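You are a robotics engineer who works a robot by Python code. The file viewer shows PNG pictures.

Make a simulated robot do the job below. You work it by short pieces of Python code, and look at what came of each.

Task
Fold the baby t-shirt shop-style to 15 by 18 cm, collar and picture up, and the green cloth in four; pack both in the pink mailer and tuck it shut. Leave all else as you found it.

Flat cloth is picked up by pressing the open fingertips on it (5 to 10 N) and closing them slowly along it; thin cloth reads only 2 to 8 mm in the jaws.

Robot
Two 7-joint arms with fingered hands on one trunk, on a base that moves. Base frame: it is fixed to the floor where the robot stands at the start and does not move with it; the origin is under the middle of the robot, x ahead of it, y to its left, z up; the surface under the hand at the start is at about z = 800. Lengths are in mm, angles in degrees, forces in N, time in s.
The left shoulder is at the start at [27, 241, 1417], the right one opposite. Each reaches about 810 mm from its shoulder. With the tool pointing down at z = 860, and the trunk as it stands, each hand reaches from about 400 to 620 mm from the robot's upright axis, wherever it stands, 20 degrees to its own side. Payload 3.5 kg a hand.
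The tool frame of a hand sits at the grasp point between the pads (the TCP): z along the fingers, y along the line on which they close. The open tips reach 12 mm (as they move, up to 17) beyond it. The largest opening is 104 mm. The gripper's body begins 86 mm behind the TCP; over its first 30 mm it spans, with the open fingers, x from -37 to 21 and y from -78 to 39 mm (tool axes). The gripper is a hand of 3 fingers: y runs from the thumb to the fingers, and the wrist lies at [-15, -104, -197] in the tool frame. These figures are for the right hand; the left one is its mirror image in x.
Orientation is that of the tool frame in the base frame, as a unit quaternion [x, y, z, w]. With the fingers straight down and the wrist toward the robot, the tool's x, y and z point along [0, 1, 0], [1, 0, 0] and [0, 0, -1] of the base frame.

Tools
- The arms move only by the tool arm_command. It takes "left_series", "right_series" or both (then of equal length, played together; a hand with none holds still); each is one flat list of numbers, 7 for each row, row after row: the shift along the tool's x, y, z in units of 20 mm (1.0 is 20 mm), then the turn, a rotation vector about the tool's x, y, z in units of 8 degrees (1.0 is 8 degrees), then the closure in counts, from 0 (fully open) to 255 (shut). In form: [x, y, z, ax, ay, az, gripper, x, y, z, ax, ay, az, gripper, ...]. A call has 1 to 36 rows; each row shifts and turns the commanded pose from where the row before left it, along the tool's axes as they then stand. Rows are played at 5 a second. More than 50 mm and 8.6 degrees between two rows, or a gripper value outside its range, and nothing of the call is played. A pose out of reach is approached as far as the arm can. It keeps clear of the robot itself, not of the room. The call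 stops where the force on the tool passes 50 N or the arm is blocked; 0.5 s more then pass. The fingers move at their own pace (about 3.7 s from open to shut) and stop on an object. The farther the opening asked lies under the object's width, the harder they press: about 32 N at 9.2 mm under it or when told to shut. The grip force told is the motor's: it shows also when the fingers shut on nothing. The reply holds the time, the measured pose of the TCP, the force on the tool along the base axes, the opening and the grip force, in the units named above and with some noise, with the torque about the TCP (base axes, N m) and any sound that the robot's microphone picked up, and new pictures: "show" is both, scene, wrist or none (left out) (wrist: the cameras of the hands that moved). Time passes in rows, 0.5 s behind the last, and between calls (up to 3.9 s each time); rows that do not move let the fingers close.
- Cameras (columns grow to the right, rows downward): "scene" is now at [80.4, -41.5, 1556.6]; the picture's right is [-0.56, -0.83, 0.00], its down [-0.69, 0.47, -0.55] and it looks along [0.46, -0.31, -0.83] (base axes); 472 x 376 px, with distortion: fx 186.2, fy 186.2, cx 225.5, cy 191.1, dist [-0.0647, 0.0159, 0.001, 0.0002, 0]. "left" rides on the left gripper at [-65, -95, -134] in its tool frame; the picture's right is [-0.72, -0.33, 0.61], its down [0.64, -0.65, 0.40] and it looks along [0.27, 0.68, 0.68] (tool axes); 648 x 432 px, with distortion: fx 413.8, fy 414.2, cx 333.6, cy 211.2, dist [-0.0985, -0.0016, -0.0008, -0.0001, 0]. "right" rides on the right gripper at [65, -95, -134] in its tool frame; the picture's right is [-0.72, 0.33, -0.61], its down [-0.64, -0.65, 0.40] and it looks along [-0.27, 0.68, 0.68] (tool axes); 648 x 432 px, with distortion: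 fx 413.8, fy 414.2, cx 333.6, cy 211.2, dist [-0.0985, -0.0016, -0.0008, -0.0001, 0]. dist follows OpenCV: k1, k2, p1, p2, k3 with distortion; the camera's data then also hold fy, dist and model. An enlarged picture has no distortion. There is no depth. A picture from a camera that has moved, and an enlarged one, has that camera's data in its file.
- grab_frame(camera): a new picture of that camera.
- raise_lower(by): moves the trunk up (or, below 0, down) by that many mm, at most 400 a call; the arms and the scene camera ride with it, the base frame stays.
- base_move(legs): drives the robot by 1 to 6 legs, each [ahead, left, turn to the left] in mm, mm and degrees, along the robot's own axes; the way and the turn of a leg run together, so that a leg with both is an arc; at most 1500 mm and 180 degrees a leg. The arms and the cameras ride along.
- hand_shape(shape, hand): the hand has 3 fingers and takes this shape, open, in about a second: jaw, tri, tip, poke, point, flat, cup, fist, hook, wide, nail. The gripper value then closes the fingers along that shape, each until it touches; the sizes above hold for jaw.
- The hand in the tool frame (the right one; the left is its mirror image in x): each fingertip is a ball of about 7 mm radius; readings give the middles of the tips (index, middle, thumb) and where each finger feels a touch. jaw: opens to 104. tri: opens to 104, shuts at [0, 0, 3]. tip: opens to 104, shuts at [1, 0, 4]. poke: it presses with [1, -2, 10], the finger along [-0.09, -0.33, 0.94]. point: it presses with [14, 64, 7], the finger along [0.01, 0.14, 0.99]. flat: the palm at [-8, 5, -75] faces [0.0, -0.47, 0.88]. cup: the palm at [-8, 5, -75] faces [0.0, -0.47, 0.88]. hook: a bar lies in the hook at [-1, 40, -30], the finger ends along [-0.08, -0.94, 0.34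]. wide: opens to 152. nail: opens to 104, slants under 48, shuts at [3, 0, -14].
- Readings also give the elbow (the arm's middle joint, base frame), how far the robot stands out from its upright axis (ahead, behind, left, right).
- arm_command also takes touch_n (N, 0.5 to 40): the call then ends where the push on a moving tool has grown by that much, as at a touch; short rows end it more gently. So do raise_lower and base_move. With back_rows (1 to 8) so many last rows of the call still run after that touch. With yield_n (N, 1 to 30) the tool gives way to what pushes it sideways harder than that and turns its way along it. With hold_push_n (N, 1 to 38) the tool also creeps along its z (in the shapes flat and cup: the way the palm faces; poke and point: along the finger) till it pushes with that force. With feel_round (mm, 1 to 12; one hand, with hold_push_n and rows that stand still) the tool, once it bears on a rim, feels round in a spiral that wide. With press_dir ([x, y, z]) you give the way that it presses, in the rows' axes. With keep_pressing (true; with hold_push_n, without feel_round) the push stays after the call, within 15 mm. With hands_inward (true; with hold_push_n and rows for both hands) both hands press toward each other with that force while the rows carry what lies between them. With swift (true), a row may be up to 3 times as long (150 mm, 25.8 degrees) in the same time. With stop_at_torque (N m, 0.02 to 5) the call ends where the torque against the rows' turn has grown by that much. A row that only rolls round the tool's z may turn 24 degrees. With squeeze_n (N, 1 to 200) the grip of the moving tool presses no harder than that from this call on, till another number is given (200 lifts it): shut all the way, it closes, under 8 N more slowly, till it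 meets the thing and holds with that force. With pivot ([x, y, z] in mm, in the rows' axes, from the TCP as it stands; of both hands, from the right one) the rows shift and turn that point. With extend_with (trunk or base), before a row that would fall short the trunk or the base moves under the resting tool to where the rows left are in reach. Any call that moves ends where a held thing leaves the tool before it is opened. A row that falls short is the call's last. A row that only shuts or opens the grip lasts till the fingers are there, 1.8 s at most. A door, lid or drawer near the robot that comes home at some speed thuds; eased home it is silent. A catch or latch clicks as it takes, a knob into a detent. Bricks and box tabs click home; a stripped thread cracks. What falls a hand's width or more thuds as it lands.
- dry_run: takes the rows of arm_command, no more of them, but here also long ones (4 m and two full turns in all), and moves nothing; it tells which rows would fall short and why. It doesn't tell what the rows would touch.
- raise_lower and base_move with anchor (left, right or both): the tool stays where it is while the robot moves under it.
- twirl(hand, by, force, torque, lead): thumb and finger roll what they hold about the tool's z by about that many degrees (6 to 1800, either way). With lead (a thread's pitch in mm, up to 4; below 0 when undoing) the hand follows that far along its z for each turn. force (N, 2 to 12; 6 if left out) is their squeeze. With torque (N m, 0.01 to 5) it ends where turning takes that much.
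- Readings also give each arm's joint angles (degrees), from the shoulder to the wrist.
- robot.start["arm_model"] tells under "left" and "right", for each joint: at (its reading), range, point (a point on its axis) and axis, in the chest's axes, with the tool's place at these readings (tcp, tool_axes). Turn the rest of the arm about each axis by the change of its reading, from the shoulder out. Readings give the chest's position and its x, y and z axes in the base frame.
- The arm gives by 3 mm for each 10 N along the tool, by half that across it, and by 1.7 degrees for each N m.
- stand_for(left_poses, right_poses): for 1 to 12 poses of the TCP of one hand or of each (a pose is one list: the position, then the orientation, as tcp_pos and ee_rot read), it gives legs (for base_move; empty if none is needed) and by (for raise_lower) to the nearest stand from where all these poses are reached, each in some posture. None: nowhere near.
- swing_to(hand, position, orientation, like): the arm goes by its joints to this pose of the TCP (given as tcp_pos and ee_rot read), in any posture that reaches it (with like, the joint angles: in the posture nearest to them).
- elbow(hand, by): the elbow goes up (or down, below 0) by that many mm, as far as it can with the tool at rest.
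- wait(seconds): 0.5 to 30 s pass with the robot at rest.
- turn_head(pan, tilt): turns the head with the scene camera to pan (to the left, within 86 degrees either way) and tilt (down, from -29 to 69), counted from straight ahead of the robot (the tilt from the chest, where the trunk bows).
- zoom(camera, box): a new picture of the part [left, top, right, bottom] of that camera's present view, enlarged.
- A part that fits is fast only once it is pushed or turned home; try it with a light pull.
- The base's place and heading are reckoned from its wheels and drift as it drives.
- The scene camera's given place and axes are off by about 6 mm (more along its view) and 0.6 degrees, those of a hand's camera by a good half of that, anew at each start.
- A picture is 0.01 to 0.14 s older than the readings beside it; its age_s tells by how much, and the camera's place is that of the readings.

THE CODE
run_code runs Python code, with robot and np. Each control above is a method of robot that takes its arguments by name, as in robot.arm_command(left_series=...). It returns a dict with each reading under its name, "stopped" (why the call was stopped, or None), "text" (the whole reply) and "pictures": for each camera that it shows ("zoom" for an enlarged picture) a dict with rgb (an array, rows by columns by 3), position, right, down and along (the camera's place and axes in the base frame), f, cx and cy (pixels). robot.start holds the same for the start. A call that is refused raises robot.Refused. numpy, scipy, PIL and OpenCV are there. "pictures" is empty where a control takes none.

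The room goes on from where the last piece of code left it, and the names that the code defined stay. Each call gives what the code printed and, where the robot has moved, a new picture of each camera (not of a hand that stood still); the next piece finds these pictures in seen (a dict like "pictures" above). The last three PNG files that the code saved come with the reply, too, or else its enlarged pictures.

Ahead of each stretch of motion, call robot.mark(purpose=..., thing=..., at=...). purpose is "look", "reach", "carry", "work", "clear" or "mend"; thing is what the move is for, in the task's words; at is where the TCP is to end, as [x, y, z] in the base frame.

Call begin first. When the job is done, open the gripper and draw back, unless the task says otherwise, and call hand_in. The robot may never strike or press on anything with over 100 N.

Request:
begin()

```text
The code runs in /workdir/runs/start0.
time_s: 0.0
left_tcp_pos: [280.4, -40.5, 936.0]
left_ee_rot: [0.707, 0.708, -0.001, -0.001]
left_wrist_force: [0.0, 0.0, 0.0]
left_torque: [0.0, 0.0, 0.0]
left_gripper_width: 103.6
left_finger_force: 0.1
left_shape: jaw
left_fingertips: [[-5.9, 57.7, 2.5], [11.2, 59.9, 3.7], [0.1, -59.0, 2.0]]
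left_joint angles: [7.5, 3.7, -67.7, 100.1, -26.8, -84.9, 67.6]
left_elbow: [71.0, 233.0, 1118.0]
right_tcp_pos: [384.1, -448.0, 938.7]
right_ee_rot: [0.707, 0.707, -0.001, 0.0]
right_wrist_force: [0.0, 0.0, 0.0]
right_torque: [0.0, 0.0, 0.0]
right_gripper_width: 103.6
right_finger_force: 0.2
right_shape: jaw
right_fingertips: [[5.8, 57.7, 2.4], [-10.6, 58.7, 3.1], [0.1, -59.0, 2.2]]
right_joint angles: [-10.1, 33.7, 11.0, 93.8, 40.1, -51.5, -8.9]
right_elbow: [6.0, -413.0, 1169.0]
trunk travel left (down, up): [-512.0, 242.0]
robot x, y, heading: [0.1, 1.3, 0.0]
stands out: [460.0, 240.0, 300.0, 500.0]
chest position: [7.1, 0.0, 1417.8]
chest axes: [[0.9998, 0.0, -0.0197], [0.0, 1.0, 0.0], [0.0197, 0.0, 0.9998]]
head pan, tilt: [-34.2, 56.3]
at 0 s; pictures: scene, right, left
```

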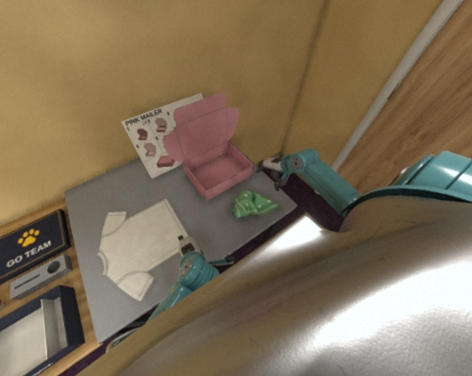

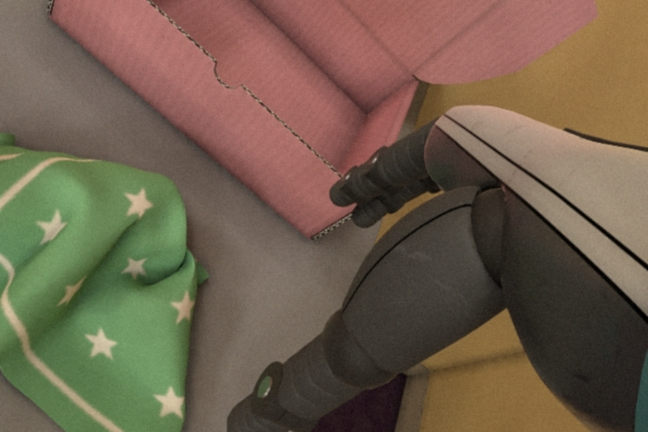

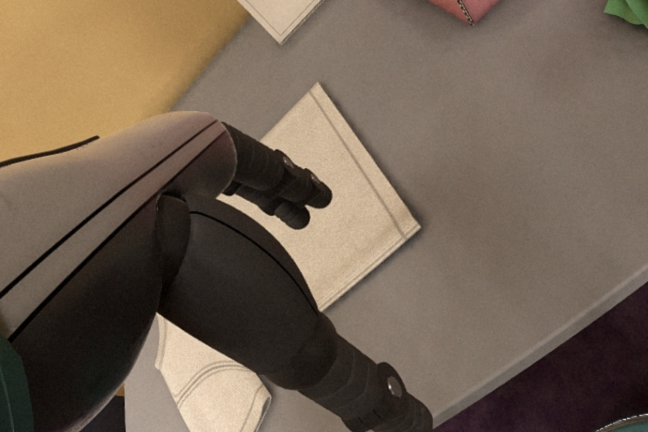

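```python
import numpy as np, cv2
from PIL import Image
print(robot.start.keys())
print(robot.start['arm_model'])
print({k:(v if k!='rgb' else v.shape) for k,v in robot.start['pictures']['scene'].items()})
def save(p,n):
    Image.fromarray(np.asarray(p['rgb'] if isinstance(p,dict) else p).astype(np.uint8)).save(n)
z1=robot.zoom(camera='scene',box=[110,85,250,195]); save(z1['pictures']['zoom'],'a.png')
z2=robot.zoom(camera='scene',box=[70,180,220,310]); save(z2['pictures']['zoom'],'b.png')
z3=robot.zoom(camera='scene',box=[160,120,310,240]); save(z3['pictures']['zoom'],'c.png')
print({k:(v if k!='rgb' else v.shape) for k,v in z1['pictures']['zoom'].items()})
print(z1['text'])
```

```text
dict_keys(['stopped', 'text', 'time_s', 'left_tcp_pos', 'left_ee_rot', 'left_wrist_force', 'left_torque', 'left_gripper_width', 'left_finger_force', 'left_shape', 'left_fingertips', 'left_joint angles', 'left_elbow', 'right_tcp_pos', 'right_ee_rot', 'right_wrist_force', 'right_torque', 'right_gripper_width', 'right_finger_force', 'right_shape', 'right_fingertips', 'right_joint angles', 'right_elbow', 'trunk travel left (down, up)', 'robot x, y, heading', 'stands out', 'chest position', 'chest axes', 'head pan, tilt', 'pictures', 'arm_model'])
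{'left': {'at': [7.49, 3.66, -67.66, 100.09, -26.78, -84.95, 67.57], 'range': [[-66.0, 170.0], [-23.0, 147.0], [-147.0, 147.0], [2.0, 144.0], [-164.0, 164.0], [-115.0, 115.0], [-172.0, 172.0]], 'point': [[20.0, 173.5, 0.0], [20.0, 240.5, 0.0], [31.8, 246.3, -89.5], [70.3, 233.3, -298.7], [107.6, 148.5, -312.1], [175.0, -25.7, -280.9], [208.8, -25.6, -324.3]], 'axis': [[0.0, -1.0, 0.0], [0.9915, 0.0, 0.1303], [-0.1301, -0.0639, 0.9894], [-0.9139, -0.3793, -0.1446], [-0.3558, 0.92, -0.1645], [-0.7278, -0.3832, -0.5688], [-0.6154, -0.0013, 0.7883]], 'slides': [False, False, False, False, False, False, False], 'tcp': [282.8, -40.6, -476.3], 'tool_axes': [[-0.0022, 1.0, 0.0], [0.9999, 0.0022, 0.0171], [0.0171, 0.0, -0.9999]]}, 'right': {'at': [-10.1, 33.74, 10.99, 93.79, 40.13, -51.47, -8.93], 'range': [[-66.0, 170.0], [-23.0, 147.0], [-147.0, 147.0], [2.0, 144.0], [-164.0, 164.0], [-115.0, 115.0], [-172.0, 172.0]], 'point': [[20.0, -173.5, 0.0], [20.0, -240.5, 0.0], [6.8, -290.8, -74.1], [4.3, -412.6, -248.9], [90.4, -439.6, -273.7], [278.3, -462.6, -276.3], [312.2, -462.7, -319.6]], 'axis': [[0.0, -1.0, 0.0], [-0.9845, 0.0, 0.1754], [-0.1459, -0.5554, -0.8187], [-0.092, -0.8163, 0.5702], [0.9925, -0.1215, -0.0137], [-0.1222, -0.9881, -0.0935], [0.6166, -0.0018, -0.7873]], 'slides': [False, False, False, False, False, False, False], 'tcp': [386.4, -448.0, -471.6], 'tool_axes': [[0.0, 1.0, -0.0023], [0.9998, 0.0, 0.0186], [0.0186, -0.0023, -0.9998]]}}
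{'position': array([  80.4,  -41.5, 1556.6]), 'right': array([-0.5614, -0.8275,  0.    ]), 'down': array([-0.6888,  0.4673, -0.5543]), 'along': array([ 0.4587, -0.3112, -0.8323]), 'f': 186.2, 'cx': 225.5, 'cy': 191.1, 'fy': 186.2, 'dist': array([-0.0647,  0.0159,  0.001 ,  0.0002,  0.    ]), 'model': 'radial', 'age_s': 0.082, 'rgb': (376, 472, 3)}
{'position': array([  80.4,  -41.5, 1556.6]), 'right': array([-0.5614, -0.8275,  0.    ]), 'down': array([-0.6888,  0.4673, -0.5543]), 'along': array([ 0.4587, -0.3112, -0.8323]), 'f': 603.6, 'cx': 390.8, 'cy': 361.3, 'age_s': 0.082, 'rgb': (376, 472, 3)}
3.24 times; it has an f, cx and cy of its own
at 0 s; pictures: a.png, b.png, c.png
```

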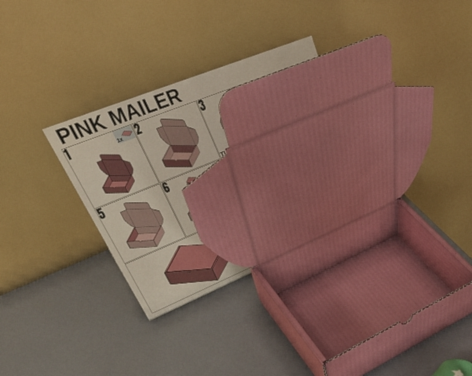

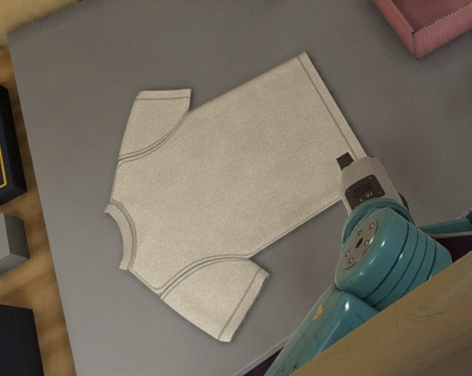

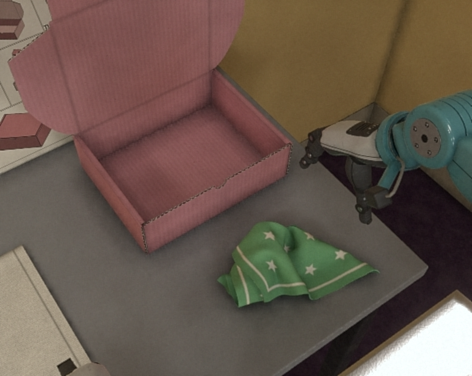

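```python
def up(p,n,s=2):
    im=Image.fromarray(np.asarray(p['rgb'] if isinstance(p,dict) else p).astype(np.uint8))
    im.resize((int(im.width*s),int(im.height*s)),Image.LANCZOS).save(n)
z4=robot.zoom(camera='scene',box=[120,100,190,156]); up(z4['pictures']['zoom'],'a.png')
z5=robot.zoom(camera='scene',box=[130,128,195,180]); up(z5['pictures']['zoom'],'b.png')

def proj(p,P):
    P=np.asarray(P,float); d=P-np.asarray(p['position'])
    x=d@np.asarray(p['right']); y=d@np.asarray(p['down']); z=d@np.asarray(p['along'])
    x=x/z;y=y/z
    if 'dist' in p and p['dist'] is not None:
        k1,k2,p1,p2,k3=p['dist']; r2=x*x+y*y
        rad=1+k1*r2+k2*r2*r2+k3*r2**3
        x,y=x*rad+2*p1*x*y+p2*(r2+2*x*x), y*rad+p1*(r2+2*y*y)+2*p2*x*y
        bad=(z<=0)|(r2>3.2)
    else: bad=z<=0
    u=p['f']*x+p['cx']; v=p.get('fy',p['f'])*y+p['cy']
    return np.stack([np.where(bad,-1e4,u),np.where(bad,-1e4,v)],-1)
def ray(p,u,v):
    x=(u-p['cx'])/p['f']; y=(v-p['cy'])/p.get('fy',p['f'])
    if 'dist' in p and p['dist'] is not None:
        k1,k2,p1,p2,k3=p['dist']; x0,y0=x,y
        for i in range(30):
            r2=x*x+y*y; rad=1+k1*r2+k2*r2*r2+k3*r2**3
            x,y=(x0-(2*p1*x*y+p2*(r2+2*x*x)))/rad,(y0-(p1*(r2+2*y*y)+2*p2*x*y))/rad
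    d=x*np.asarray(p['right'])+y*np.asarray(p['down'])+np.asarray(p['along'])
    return d/np.linalg.norm(d)
def onz(p,u,v,z=800):
    d=ray(p,u,v); o=np.asarray(p['position']); return o+d*(z-o[2])/d[2]
def tri(*obs):
    A=np.zeros((3,3));b=np.zeros(3)
    for p,u,v in obs:
        d=ray(p,u,v);M=np.eye(3)-np.outer(d,d);A+=M;b+=M@np.asarray(p['position'])
    X=np.linalg.solve(A,b)
    res=[np.linalg.norm(np.cross(ray(p,u,v),X-np.asarray(p['position']))) for p,u,v in obs]
    return X.round(1),np.round(res,1)
def top(p,xr,yr,z=800,s=1.0,grid=50,name=None):
    # up = +x, left = +y
    xs=np.arange(xr[1],xr[0],-1/s); ys=np.arange(yr[1],yr[0],-1/s)
    X,Y=np.meshgrid(xs,ys,indexing='ij')
    uv=proj(p,np.stack([X,Y,np.full_like(X,z)],-1)).astype(np.float32)
    im=cv2.remap(np.asarray(p['rgb']).astype(np.uint8),uv[...,0],uv[...,1],cv2.INTER_CUBIC)
    if grid:
        ov=im.copy()
        for x in np.arange(np.ceil(xr[0]/grid)*grid,xr[1]+1,grid):
            r=int(round((xr[1]-x)*s)); cv2.line(ov,(0,r),(im.shape[1],r),(0,255,255),1)
        for y in np.arange(np.ceil(yr[0]/grid)*grid,yr[1]+1,grid):
            c=int(round((yr[1]-y)*s)); cv2.line(ov,(c,0),(c,im.shape[0]),(0,255,255),1)
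        im=cv2.addWeighted(im,0.75,ov,0.25,0)
        for x in np.arange(np.ceil(xr[0]/grid)*grid,xr[1]+1,grid):
            r=int(round((xr[1]-x)*s)); cv2.putText(im,str(int(x)),(2,r-2),0,0.4,(255,255,0),1)
        for y in np.arange(np.ceil(yr[0]/grid)*grid,yr[1]+1,grid):
            c=int(round((yr[1]-y)*s)); cv2.putText(im,str(int(y)),(c+2,12),0,0.4,(255,255,0),1)
    if name: Image.fromarray(im).save(name)
    return im
S0=robot.start['pictures']
zw=robot.zoom(camera='scene',box=[50,110,330,350])['pictures']['zoom']
_=top(zw,(150,800),(-600,400),s=1.1,name='c.png')
```

```text
at 0 s; pictures: a.png, b.png, c.png
```

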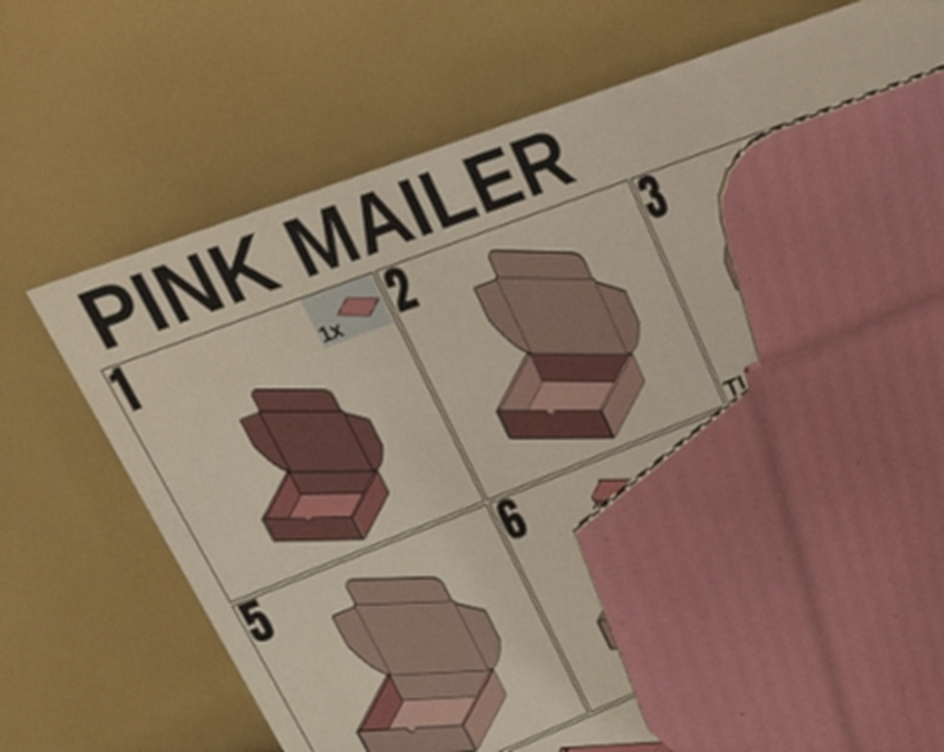

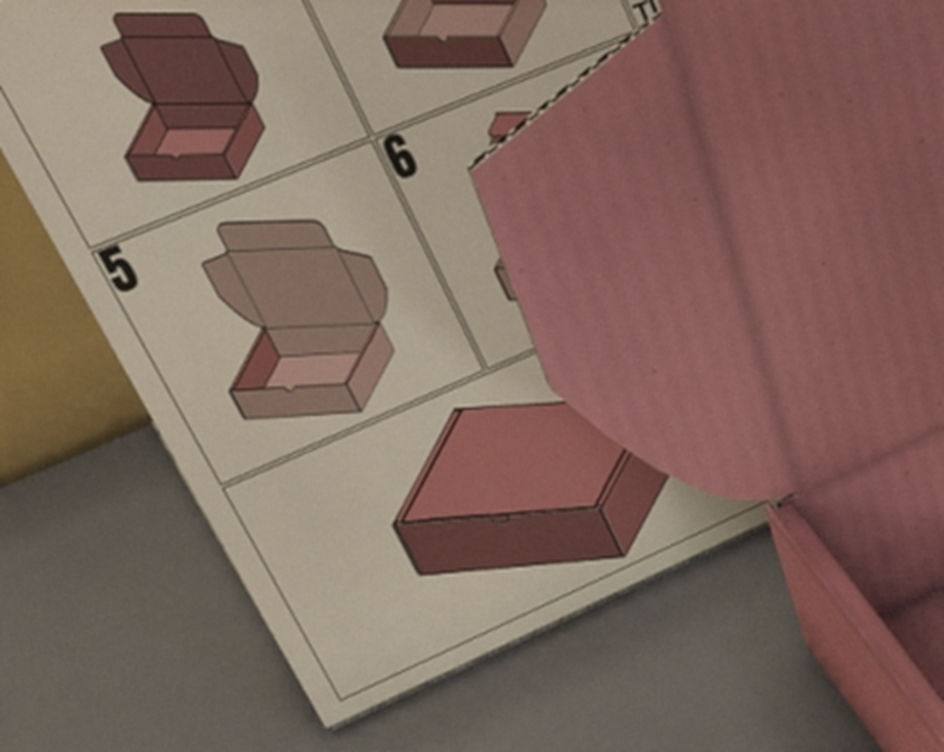

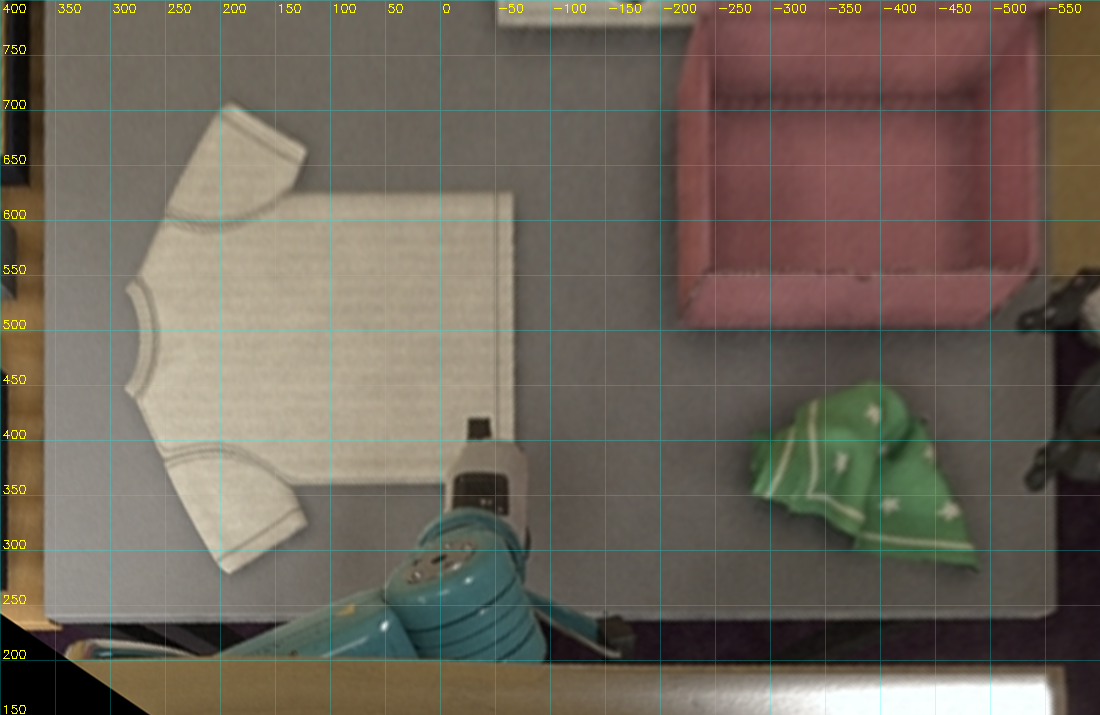

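```python
zc=robot.zoom(camera='scene',box=[220,175,290,231])['pictures']['zoom']; up(zc,'a.png')
zb=robot.zoom(camera='scene',box=[165,125,265,205])['pictures']['zoom']; up(zb,'b.png')
zl=robot.zoom(camera='scene',box=[150,85,260,173])['pictures']['zoom']; up(zl,'c.png')
```

```text
at 0 s; pictures: a.png, b.png, c.png
```

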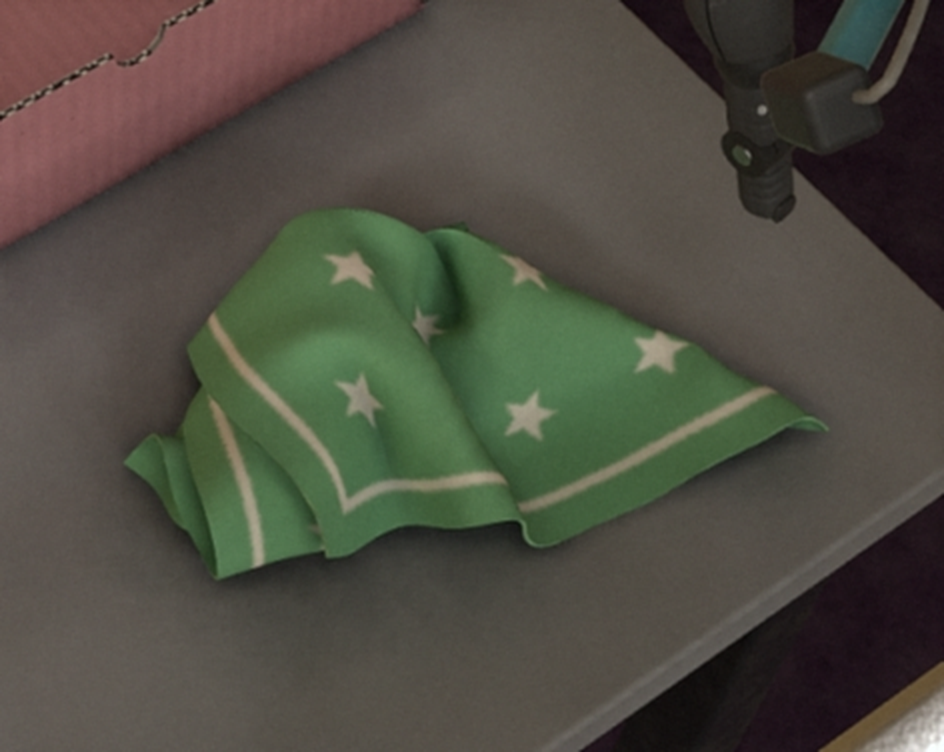

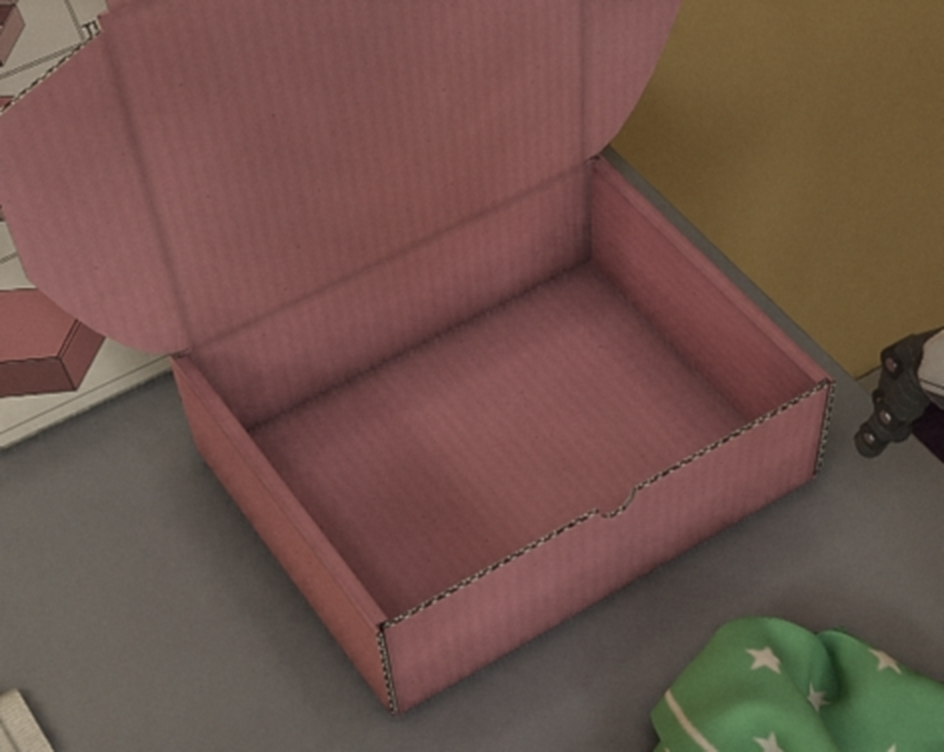

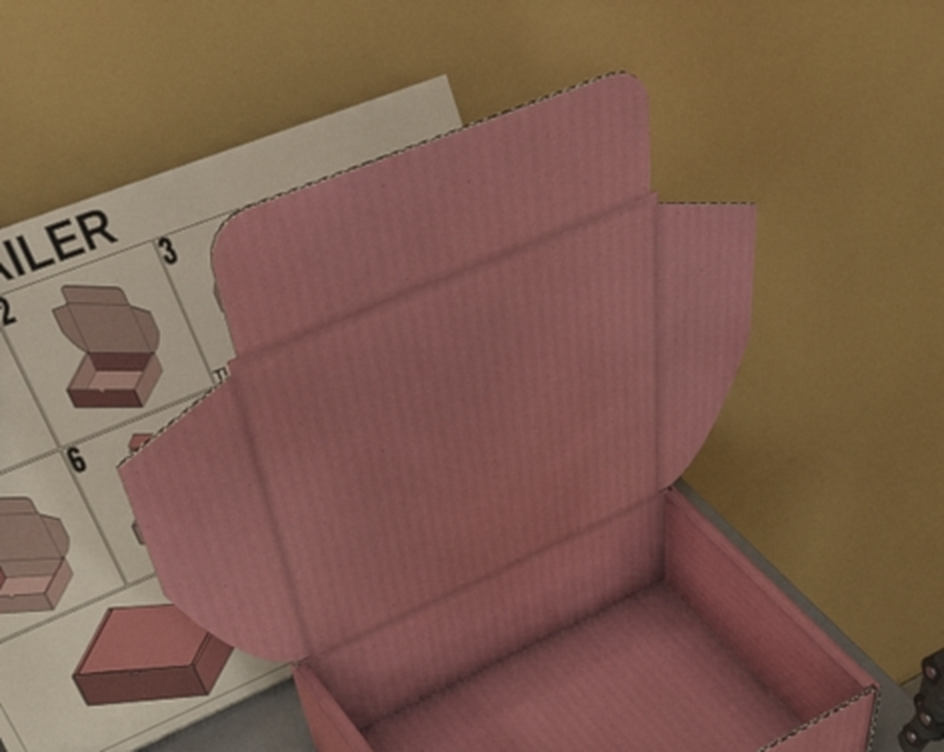

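```python
up(S0['right'],'a.png'); up(S0['left'],'b.png')
for k in ('left','right'): print({a:(v if a!='rgb' else v.shape) for a,v in S0[k].items()})
zs=robot.zoom(camera='scene',box=[80,185,210,305])['pictures']['zoom']; up(zs,'c.png')
```

```text
{'position': array([ 186.2, -105.3, 1069.9]), 'right': array([-0.3272, -0.7196, -0.6124]), 'down': array([-0.6558,  0.6395, -0.4012]), 'along': array([ 0.6804,  0.2704, -0.6811]), 'f': 413.8, 'cx': 333.6, 'cy': 211.2, 'fy': 414.2, 'dist': array([-0.0985, -0.0016, -0.0008, -0.0001,  0.    ]), 'model': 'radial', 'age_s': 0.07, 'rgb': (432, 648, 3)}
{'position': array([ 290. , -382.2, 1072.7]), 'right': array([ 0.3278, -0.718 ,  0.614 ]), 'down': array([-0.6537, -0.6416, -0.4012]), 'along': array([ 0.6821, -0.27  , -0.6797]), 'f': 413.8, 'cx': 333.6, 'cy': 211.2, 'fy': 414.2, 'dist': array([-0.0985, -0.0016, -0.0008, -0.0001,  0.    ]), 'model': 'radial', 'age_s': 0.081, 'rgb': (432, 648, 3)}
at 0 s; pictures: a.png, b.png, c.png
```

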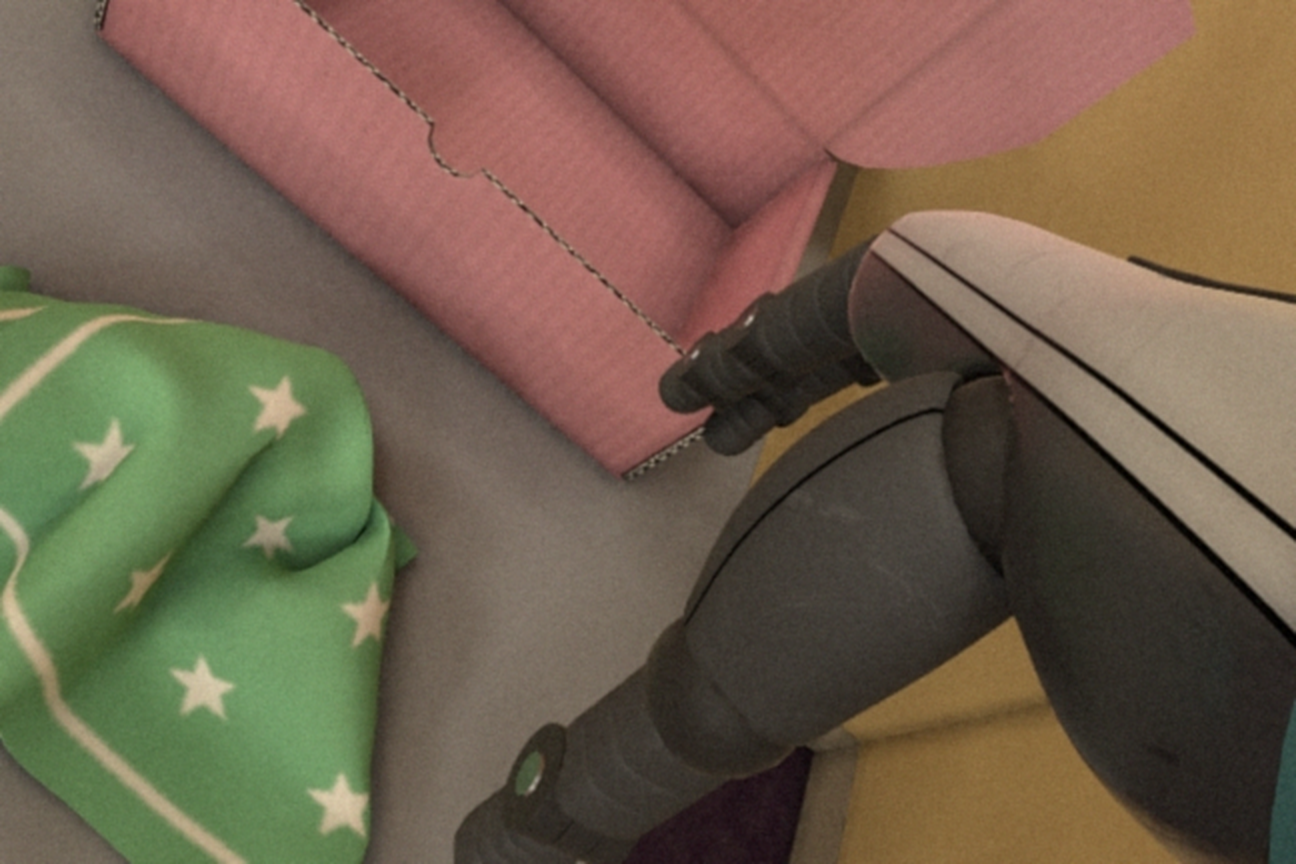

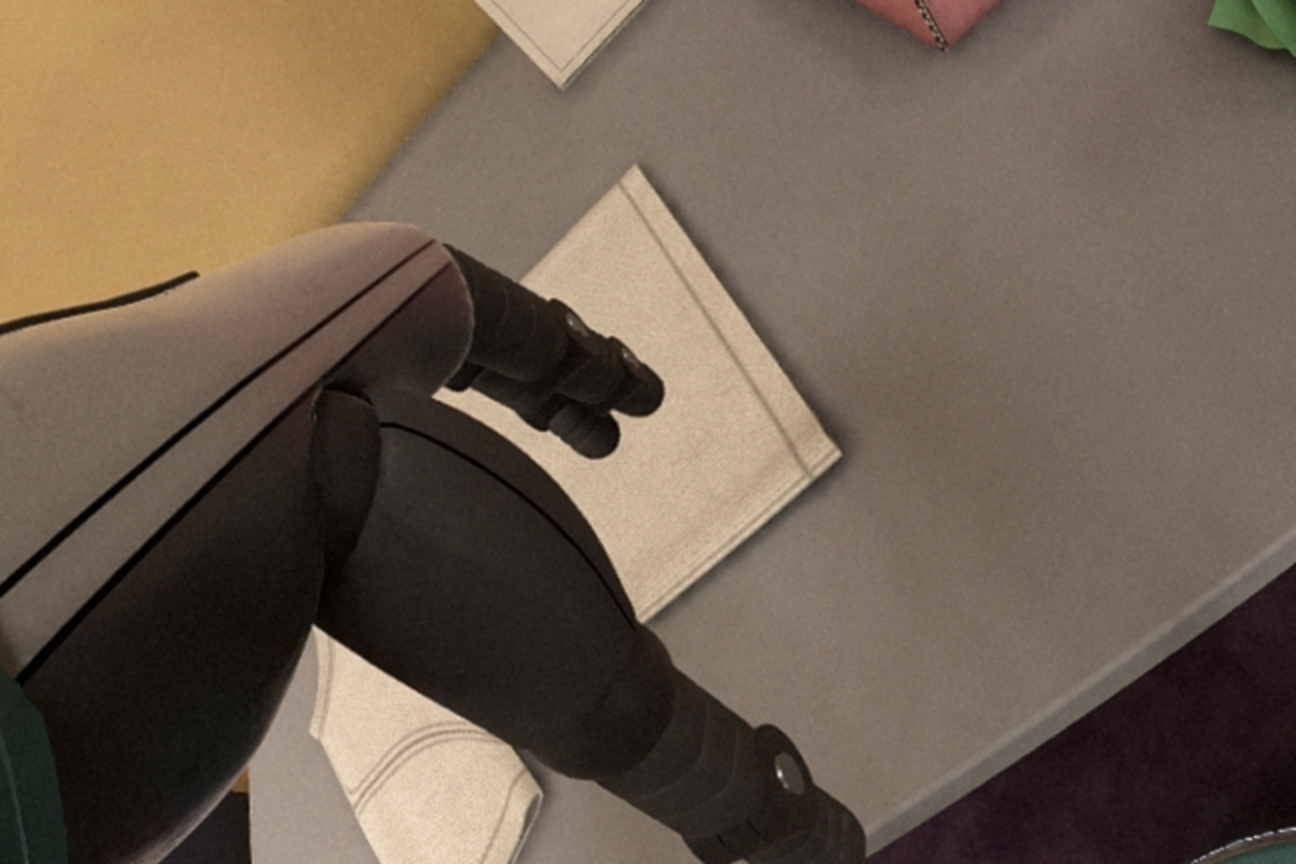

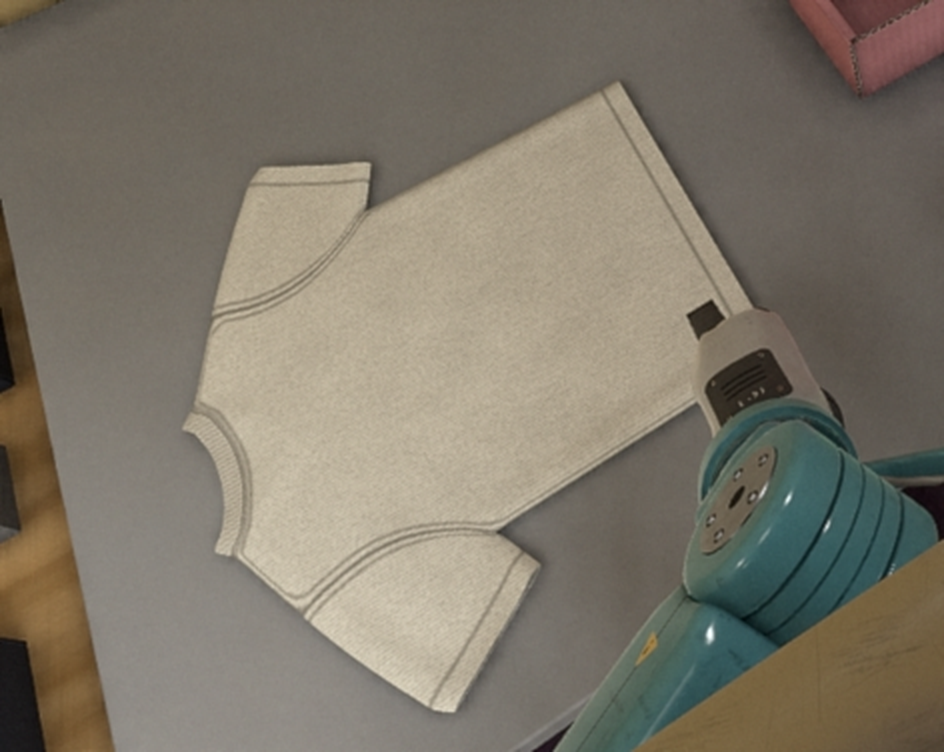

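```python
def h(p,u,v,s=2): return (p,(u+0.5)/s-0.5,(v+0.5)/s-0.5)
L0,R0=S0['left'],S0['right']
print('box FL bottom',tri(h(zb,396,715),h(L0,946,52),h(R0,103,38)))
print('box FR bottom',tri(h(zb,818,477),h(R0,626,479)))
print('notch L',tri(h(zb,598,511),h(R0,431,122)),'notch R',tri(h(zb,634,489),h(R0,484,171)))
print('BR top hinge',tri(h(zb,596,157),h(R0,828,152)))
print('BR inner bottom',tri(h(zb,589,261),h(R0,734,229)))
print('right flap tip',tri(h(zl,755,204),h(R0,1193,0)))
print('hem far',tri(h(zs,620,82),h(L0,636,164)))
print('sleeve near low',tri(h(zs,540,566),h(L0,542,793)))
print('collar near',tri(h(zs,217,553),h(L0,311,735)))
print('sheet corner',tri(h(z5['pictures']['zoom'],330,728),h(L0,562,90)))
print('cloth tipL',tri(h(zc,124,462),h(L0,1208,24)))
print('cloth back tip',tri(h(zc,464,222),h(R0,416,553)))
print('star',tri(h(zc,350,268),h(R0,277,407)),tri(h(zc,360,398),h(R0,103,456)),tri(h(zc,425,324),h(R0,268,535)),tri(h(zc,529,415),h(R0,203,688)),tri(h(zc,660,352),h(R0,341,805)))
for n,(u,v) in dict(hemfar=(620,82),pitfar=(367,210),slvfar_lo=(370,163),slvfar_hi=(260,167),shfar=(213,316),neckfar=(196,401),colfar=(182,428),colnear=(217,553),necknear=(238,557),shnear=(306,617),slvnear_hi=(448,713),slvnear_lo=(540,566),pitnear=(499,531),colmid=(222,490)).items():
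    print(n,onz(*h(zs,u,v),z=804).round(1))
print('hem near',onz(*h(L0,842,454),z=804), 'hem far',onz(*h(L0,636,164),z=804))
for n,(u,v,z) in dict(FLt=(383,625,870),FRt=(832,381,870),BLt=(174,355,870),BRt=(596,157,870),FLb=(396,715,800),FRb=(818,477,800),BLi=(250,431,803),BRi=(589,261,803)).items():
    print(n,onz(*h(zb,u,v),z=z).round(1))
```

```text
box FL bottom (array([ 505.3, -213.7,  806.5]), array([7.9, 7.2, 4. ]))
box FR bottom (array([ 474.2, -463.7,  851.8]), array([1.8, 1.8]))
notch L (array([ 493.7, -337.1,  895.6]), array([2.2, 2.2])) notch R (array([ 494.1, -358.7,  895.8]), array([1.7, 1.7]))
BR top hinge (array([ 690.9, -468.4,  898.6]), array([4.8, 4.8]))
BR inner bottom (array([ 688.5, -465.1,  826.4]), array([1.7, 1.7]))
right flap tip (array([ 697.4, -521.9, 1065.7]), array([9.1, 9.1]))
hem far (array([604.4, -63. , 824. ]), array([2.6, 2.6]))
sleeve near low (array([322. , 115.6, 818.8]), array([4.7, 4.7]))
collar near (array([441.6, 278.6, 812.9]), array([3.9, 3.9]))
sheet corner (array([758.6, -49.8, 818.2]), array([3.7, 3.7]))
cloth tipL (array([ 399.6, -268.8,  820.7]), array([7.6, 7.6]))
cloth back tip (array([ 399.3, -417.3,  848.7]), array([4.8, 4.8]))
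star (array([ 396.3, -363. ,  870.9]), array([4.8, 4.8])) (array([ 363.2, -341.1,  855.8]), array([6.2, 6.2])) (array([ 378.5, -382.9,  842.4]), array([5.9, 5.9])) (array([ 340.4, -397.4,  821. ]), array([7.3, 7.3])) (array([ 334. , -448.1,  822.6]), array([8.3, 8.3]))
hemfar [619.6 -66.3 804. ]
pitfar [621.8 134.3 804. ]
slvfar_lo [659.3 120.4 804. ]
slvfar_hi [702.7 190.3 804. ]
shfar [601.7 248.3 804. ]
neckfar [547.1 272.2 804. ]
colfar [533.9 284.  804. ]
colnear [442.  283.7 804. ]
necknear [432.4 273.5 804. ]
shnear [374.9 248.  804. ]
slvnear_hi [278.2 194.  804. ]
slvnear_lo [322.2 120.1 804. ]
pitnear [355.7 133.8 804. ]
colmid [478.8 271.8 804. ]
hem near [375.0100528  -59.48958034 804.        ] hem far [636.93868604 -56.96540717 804.        ]
FLt [ 508.7 -223.1  870. ]
FRt [ 508.9 -497.5  870. ]
BLt [ 719.9 -219.3  870. ]
BRt [ 720.9 -492.8  870. ]
FLb [ 501.4 -219.   800. ]
FRb [ 501.6 -492.9  800. ]
BLi [ 706.3 -245.9  803. ]
BRi [ 709.4 -480.7  803. ]
at 0 s; pictures: none, as the robot has not moved
```

```python
from scipy.spatial.transform import Rotation as Rot, Slerp
from scipy.optimize import least_squares
AM=robot.start['arm_model']
R_DOWN=np.array([[0,1,0],[1,0,0],[0,0,-1.]]).T
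def ori(yaw=0,pitch=0,roll=0):
    # yaw about base z (left +); pitch>0: fingers lean toward tool +y (wrist lower); roll about tool y
    return Rot.from_euler('z',yaw,degrees=True).as_matrix()@R_DOWN@Rot.from_euler('x',-pitch,degrees=True).as_matrix()@Rot.from_euler('y',roll,degrees=True).as_matrix()
def quat(R): return Rot.from_matrix(R).as_quat()
def pose(p,R): return [float(v) for v in list(p)+list(quat(R))]
ST=dict(robot.start)
def fk(side,q,st=None,chest=None):
    m=AM[side]; 
    R=np.eye(3); t=np.zeros(3); pts=[]
    for i in range(7):
        p=np.array(m['point'][i]); a=np.array(m['axis'][i]); 
        pts.append(R@p+t)
        Ri=Rot.from_rotvec(a/np.linalg.norm(a)*np.radians(q[i]-m['at'][i])).as_matrix()
        t=R@(p-Ri@p)+t; R=R@Ri
    tcp=R@np.array(m['tcp'])+t; Rt=R@np.array(m['tool_axes']).T
    if chest is None:
        st=st or ST; chest=(np.array(st['chest position']),np.array(st['chest axes']).T)
    c,C=chest
    return C@tcp+c, C@Rt, np.array([C@p+c for p in pts])
def ik(side,p,R,q0=None,chest=None,w=0.02):
    m=AM[side]; lo,hi=np.array(m['range']).T
    q0=np.array(ST[side+'_joint angles'] if q0 is None else q0,float)
    def f(q):
        t,Rt,_=fk(side,q,chest=chest)
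        return np.r_[t-np.array(p),np.degrees(Rot.from_matrix(Rt@R.T).as_rotvec())*3,w*(q-q0)]
    r=least_squares(f,np.clip(q0,lo+2.1,hi-2.1),bounds=(lo+2,hi-2))
    e=f(r.x)
    return r.x.round(1),round(np.linalg.norm(e[:3]),1),round(np.linalg.norm(e[3:6])/3,1)
print(fk('left',ST['left_joint angles'])[0], fk('right',ST['right_joint angles'])[0])
print(ori(0,20).round(2))
r=robot.stand_for(left_poses=[pose([295,180,805],ori()),pose([685,180,805],ori()),pose([500,180,930],ori())],right_poses=[pose([365,-45,805],ori()),pose([615,-45,805],ori())])
print(r['text'])
r=robot.stand_for(left_poses=[pose([545,255,805],ori(-90)),pose([545,-50,815],ori(-90))],right_poses=[pose([435,255,805],ori(90)),pose([435,-50,815],ori(90))])
print(r['text'])
r=robot.stand_for(left_poses=[pose([435,255,805],ori(-90)),pose([435,-50,815],ori(-90))],right_poses=[pose([545,255,805],ori(90)),pose([545,-50,815],ori(90))])
print(r['text'])
r=robot.stand_for(left_poses=[pose([700,-200,1000],ori(-30,30)),pose([600,-270,810],ori(-60))],right_poses=[pose([700,-520,1000],ori(30,30)),pose([600,-430,810],ori(60))])
print(r['text'])
```

```text
[280.48513938 -40.58395926 935.97855819] [ 384.04784518 -447.81508577  938.5724856 ]
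[[ 0.    0.94  0.34]
 [ 1.    0.    0.  ]
 [ 0.    0.34 -0.94]]
legs: [[-75.0, 300.0, 0.0], [0.0, 0.0, -15.0]]
by: -400.0
legs: [[75.0, 75.0, 0.0]]
by: -300.0
legs: [[75.0, 150.0, 0.0]]
by: -300.0
legs: [[150.0, -225.0, 0.0]]
by: -200.0
at 0 s; pictures: scene
```

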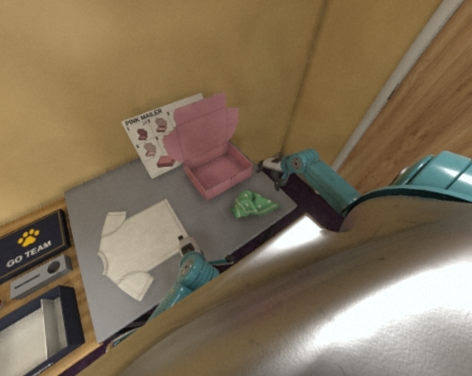

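```python
def chest_at(dx=0,dy=0,dz=0,yaw=0):
    Rz=Rot.from_euler('z',yaw,degrees=True).as_matrix()
    return (Rz@np.array([7.1,0,1417.8+dz])+[dx,dy,0], Rz@np.array(robot.start['chest axes']).T)
QL=np.array([20,30,-20,80,-20,-50,10.]);QR=np.array([20,30,20,80,20,-50,-10.])
def chk(side,p,R,ch,q0=None):
    q,e,a=ik(side,p,R,q0=(QL if side=='left' else QR) if q0 is None else q0,chest=ch)
    pts=fk(side,q,chest=ch)[2]
    return f"{side} {p} q={q.round(0).tolist()} err={e},{a} elbow={pts[3].round(0).tolist()} wrist={pts[5].round(0).tolist()}"
for dx,dy,dz in [(0,0,-200),(0,60,-250),(0,60,-300),(50,70,-220)]:
    ch=chest_at(dx,dy,dz); print(dx,dy,dz)
    for side,p,R in [('left',[295,185,812],ori()),('left',[540,185,825],ori(0,-20)),('left',[688,185,812],ori()),('left',[445,185,825],ori(0,35)),('right',[365,-52,812],ori()),('right',[470,-52,825],ori(0,-25)),('right',[612,-52,812],ori()),('left',[545,255,812],ori(-90)),('left',[545,-50,825],ori(-90)),('right',[435,255,812],ori(90)),('right',[435,-50,825],ori(90))]:
        print('  ',chk(side,p,R,ch))
```

```text
0 0 -200
   left [295, 185, 812] q=[-19.0, 19.0, -20.0, 137.0, -7.0, -78.0, 28.0] err=0.0,0.0 elbow=[-47.0, 329.0, 937.0] wrist=[191.0, 200.0, 1009.0]
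   left [540, 185, 825] q=[40.0, 2.0, -12.0, 68.0, 7.0, -89.0, 10.0] err=0.0,0.0 elbow=[237.0, 247.0, 999.0] wrist=[509.0, 200.0, 1045.0]
   left [688, 185, 812] q=[65.0, -3.0, -6.0, 11.0, -1.0, -36.0, 8.0] err=7.5,2.0 elbow=[309.0, 220.0, 1109.0] wrist=[570.0, 201.0, 1008.0]
   left [445, 185, 825] q=[-14.0, 6.0, -12.0, 114.0, -26.0, -29.0, 30.0] err=0.0,0.0 elbow=[-25.0, 266.0, 920.0] wrist=[247.0, 200.0, 927.0]
   right [365, -52, 812] q=[-7.0, -13.0, -27.0, 116.0, -28.0, -78.0, 18.0] err=0.0,0.0 elbow=[11.0, -162.0, 925.0] wrist=[261.0, -67.0, 1009.0]
   right [470, -52, 825] q=[32.0, -15.0, -14.0, 75.0, -9.0, -98.0, 18.0] err=0.0,0.0 elbow=[201.0, -156.0, 984.0] wrist=[459.0, -67.0, 1048.0]
   right [612, -52, 812] q=[43.0, -16.0, -9.0, 49.0, -18.0, -58.0, 20.0] err=0.0,0.0 elbow=[241.0, -152.0, 1022.0] wrist=[507.0, -67.0, 1009.0]
   left [545, 255, 812] q=[64.0, 10.0, 12.0, 13.0, 30.0, -86.0, -109.0] err=0.6,0.3 elbow=[302.0, 301.0, 1106.0] wrist=[559.0, 359.0, 1010.0]
   left [545, -50, 825] q=[65.0, -19.0, 6.0, 12.0, 24.0, -66.0, -84.0] err=6.0,2.4 elbow=[297.0, 146.0, 1117.0] wrist=[546.0, 58.0, 1024.0]
   right [435, 255, 812] q=[63.0, -21.0, -90.0, 37.0, 89.0, -38.0, -42.0] err=23.1,7.3 elbow=[266.0, -106.0, 1088.0] wrist=[417.0, 115.0, 1006.0]
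   right [435, -50, 825] q=[30.0, 5.0, -23.0, 83.0, 49.0, -90.0, -61.0] err=0.0,0.0 elbow=[195.0, -256.0, 966.0] wrist=[450.0, -154.0, 1022.0]
0 60 -250
   left [295, 185, 812] q=[-12.0, 8.0, -31.0, 141.0, -18.0, -93.0, 25.0] err=0.0,0.0 elbow=[-16.0, 326.0, 869.0] wrist=[191.0, 200.0, 1009.0]
   left [540, 185, 825] q=[44.0, -5.0, -14.0, 70.0, 2.0, -96.0, 14.0] err=0.0,0.0 elbow=[250.0, 270.0, 965.0] wrist=[509.0, 200.0, 1046.0]
   left [688, 185, 812] q=[69.0, -9.0, -8.0, 12.0, -5.0, -43.0, 15.0] err=2.3,0.7 elbow=[314.0, 249.0, 1084.0] wrist=[579.0, 201.0, 1008.0]
   left [445, 185, 825] q=[-10.0, 4.0, -24.0, 120.0, -35.0, -43.0, 34.0] err=0.0,0.0 elbow=[-3.0, 312.0, 866.0] wrist=[246.0, 200.0, 927.0]
   right [365, -52, 812] q=[-3.0, -6.0, -22.0, 129.0, -19.0, -90.0, 13.0] err=0.0,0.0 elbow=[30.0, -138.0, 867.0] wrist=[261.0, -67.0, 1009.0]
   right [470, -52, 825] q=[34.0, -8.0, -13.0, 86.0, -3.0, -109.0, 14.0] err=0.0,0.0 elbow=[212.0, -133.0, 932.0] wrist=[459.0, -67.0, 1047.0]
   right [612, -52, 812] q=[41.0, -10.0, -8.0, 66.0, -10.0, -70.0, 12.0] err=0.0,0.0 elbow=[239.0, -124.0, 958.0] wrist=[508.0, -67.0, 1010.0]
   left [545, 255, 812] q=[53.0, 8.0, -4.0, 44.0, 45.0, -97.0, -89.0] err=0.0,0.0 elbow=[281.0, 341.0, 1007.0] wrist=[560.0, 359.0, 1009.0]
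   left [545, -50, 825] q=[70.0, -21.0, -35.0, 12.0, 62.0, -63.0, -73.0] err=9.0,3.6 elbow=[293.0, 177.0, 1091.0] wrist=[539.0, 62.0, 1023.0]
   right [435, 255, 812] q=[54.0, -21.0, -50.0, 44.0, 54.0, -66.0, -46.0] err=0.1,0.0 elbow=[257.0, -52.0, 1017.0] wrist=[450.0, 151.0, 1009.0]
   right [435, -50, 825] q=[32.0, 13.0, -19.0, 91.0, 57.0, -98.0, -58.0] err=0.0,0.0 elbow=[201.0, -239.0, 926.0] wrist=[450.0, -154.0, 1022.0]
0 60 -300
   left [295, 185, 812] q=[39.0, 34.0, -70.0, 142.0, 16.0, -113.0, 77.0] err=13.8,4.1 elbow=[199.0, 446.0, 915.0] wrist=[211.0, 183.0, 1009.0]
   left [540, 185, 825] q=[47.0, -5.0, -13.0, 74.0, 2.0, -104.0, 14.0] err=0.0,0.0 elbow=[263.0, 267.0, 930.0] wrist=[509.0, 200.0, 1045.0]
   left [688, 185, 812] q=[66.0, -8.0, -11.0, 30.0, -2.0, -58.0, 14.0] err=0.0,0.0 elbow=[309.0, 255.0, 1016.0] wrist=[583.0, 200.0, 1009.0]
   left [445, 185, 825] q=[-5.0, 6.0, -26.0, 128.0, -30.0, -55.0, 31.0] err=0.0,0.0 elbow=[20.0, 322.0, 815.0] wrist=[246.0, 200.0, 926.0]
   right [365, -52, 812] q=[4.0, -6.0, -24.0, 134.0, -18.0, -103.0, 13.0] err=0.0,0.0 elbow=[67.0, -137.0, 820.0] wrist=[261.0, -67.0, 1009.0]
   right [470, -52, 825] q=[45.0, 8.0, -31.0, 90.0, 24.0, -113.0, 34.0] err=0.0,0.0 elbow=[254.0, -206.0, 918.0] wrist=[459.0, -67.0, 1048.0]
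   right [612, -52, 812] q=[44.0, -10.0, -9.0, 71.0, -9.0, -78.0, 12.0] err=0.0,0.0 elbow=[249.0, -125.0, 919.0] wrist=[508.0, -67.0, 1009.0]
   left [545, 255, 812] q=[55.0, 10.0, -6.0, 52.0, 49.0, -103.0, -82.0] err=0.0,0.0 elbow=[284.0, 347.0, 964.0] wrist=[560.0, 359.0, 1009.0]
   left [545, -50, 825] q=[76.0, -21.0, -38.0, 12.0, 65.0, -68.0, -69.0] err=4.7,1.9 elbow=[299.0, 176.0, 1066.0] wrist=[549.0, 59.0, 1023.0]
   right [435, 255, 812] q=[55.0, -21.0, -46.0, 51.0, 50.0, -74.0, -41.0] err=0.0,0.0 elbow=[261.0, -53.0, 974.0] wrist=[450.0, 150.0, 1009.0]
   right [435, -50, 825] q=[36.0, 13.0, -19.0, 95.0, 60.0, -104.0, -52.0] err=0.0,0.0 elbow=[219.0, -241.0, 891.0] wrist=[450.0, -155.0, 1022.0]
50 70 -220
   left [295, 185, 812] q=[-24.0, 10.0, -35.0, 142.0, -27.0, -83.0, 30.0] err=0.0,0.0 elbow=[-29.0, 347.0, 916.0] wrist=[191.0, 200.0, 1009.0]
   left [540, 185, 825] q=[32.0, -4.0, -16.0, 84.0, 0.0, -98.0, 17.0] err=0.0,0.0 elbow=[257.0, 281.0, 955.0] wrist=[509.0, 200.0, 1046.0]
   left [688, 185, 812] q=[48.0, -6.0, -16.0, 49.0, -4.0, -60.0, 18.0] err=0.0,0.0 elbow=[313.0, 272.0, 1011.0] wrist=[584.0, 200.0, 1010.0]
   left [445, 185, 825] q=[-21.0, 1.0, -24.0, 121.0, -45.0, -35.0, 39.0] err=0.0,0.0 elbow=[-13.0, 304.0, 908.0] wrist=[247.0, 200.0, 927.0]
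   right [365, -52, 812] q=[-17.0, -5.0, -22.0, 134.0, -21.0, -82.0, 12.0] err=0.0,0.0 elbow=[10.0, -135.0, 904.0] wrist=[261.0, -67.0, 1009.0]
   right [470, -52, 825] q=[23.0, -6.0, -14.0, 98.0, -3.0, -109.0, 14.0] err=0.0,0.0 elbow=[214.0, -135.0, 930.0] wrist=[459.0, -67.0, 1047.0]
   right [612, -52, 812] q=[29.0, -9.0, -9.0, 80.0, -10.0, -72.0, 11.0] err=0.0,0.0 elbow=[240.0, -120.0, 947.0] wrist=[508.0, -67.0, 1009.0]
   left [545, 255, 812] q=[39.0, 13.0, -11.0, 65.0, 54.0, -96.0, -80.0] err=0.0,0.0 elbow=[282.0, 372.0, 983.0] wrist=[560.0, 359.0, 1009.0]
   left [545, -50, 825] q=[56.0, -21.0, -24.0, 31.0, 42.0, -71.0, -66.0] err=0.1,0.0 elbow=[319.0, 191.0, 1058.0] wrist=[560.0, 55.0, 1022.0]
   right [435, 255, 812] q=[36.0, -21.0, -40.0, 62.0, 34.0, -74.0, -46.0] err=0.0,0.0 elbow=[252.0, -45.0, 984.0] wrist=[450.0, 151.0, 1009.0]
   right [435, -50, 825] q=[22.0, 19.0, -21.0, 101.0, 60.0, -94.0, -56.0] err=0.0,0.0 elbow=[205.0, -259.0, 937.0] wrist=[450.0, -154.0, 1023.0]
at 0 s; pictures: none, as the robot has not moved
```

```python
def bright(p,n,g=0.5,s=2):
    im=(255*(np.asarray(p['rgb'])/255.)**g).astype(np.uint8); up(im,n,s)
za=robot.zoom(camera='scene',box=[200,195,330,290])['pictures']['zoom']; bright(za,'a.png')
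zb2=robot.zoom(camera='scene',box=[50,285,180,376])['pictures']['zoom']; bright(zb2,'b.png')
bright(L0,'c.png')
print(ray(L0,630,425),onz(L0,630,425,300),onz(L0,630,425,600))
```

```text
[ 0.03257233  0.04694514 -0.99836626] [211.31847534 -69.09778838 300.        ] [201.53078525 -83.20437818 600.        ]
at 0 s; pictures: a.png, b.png, c.png
```

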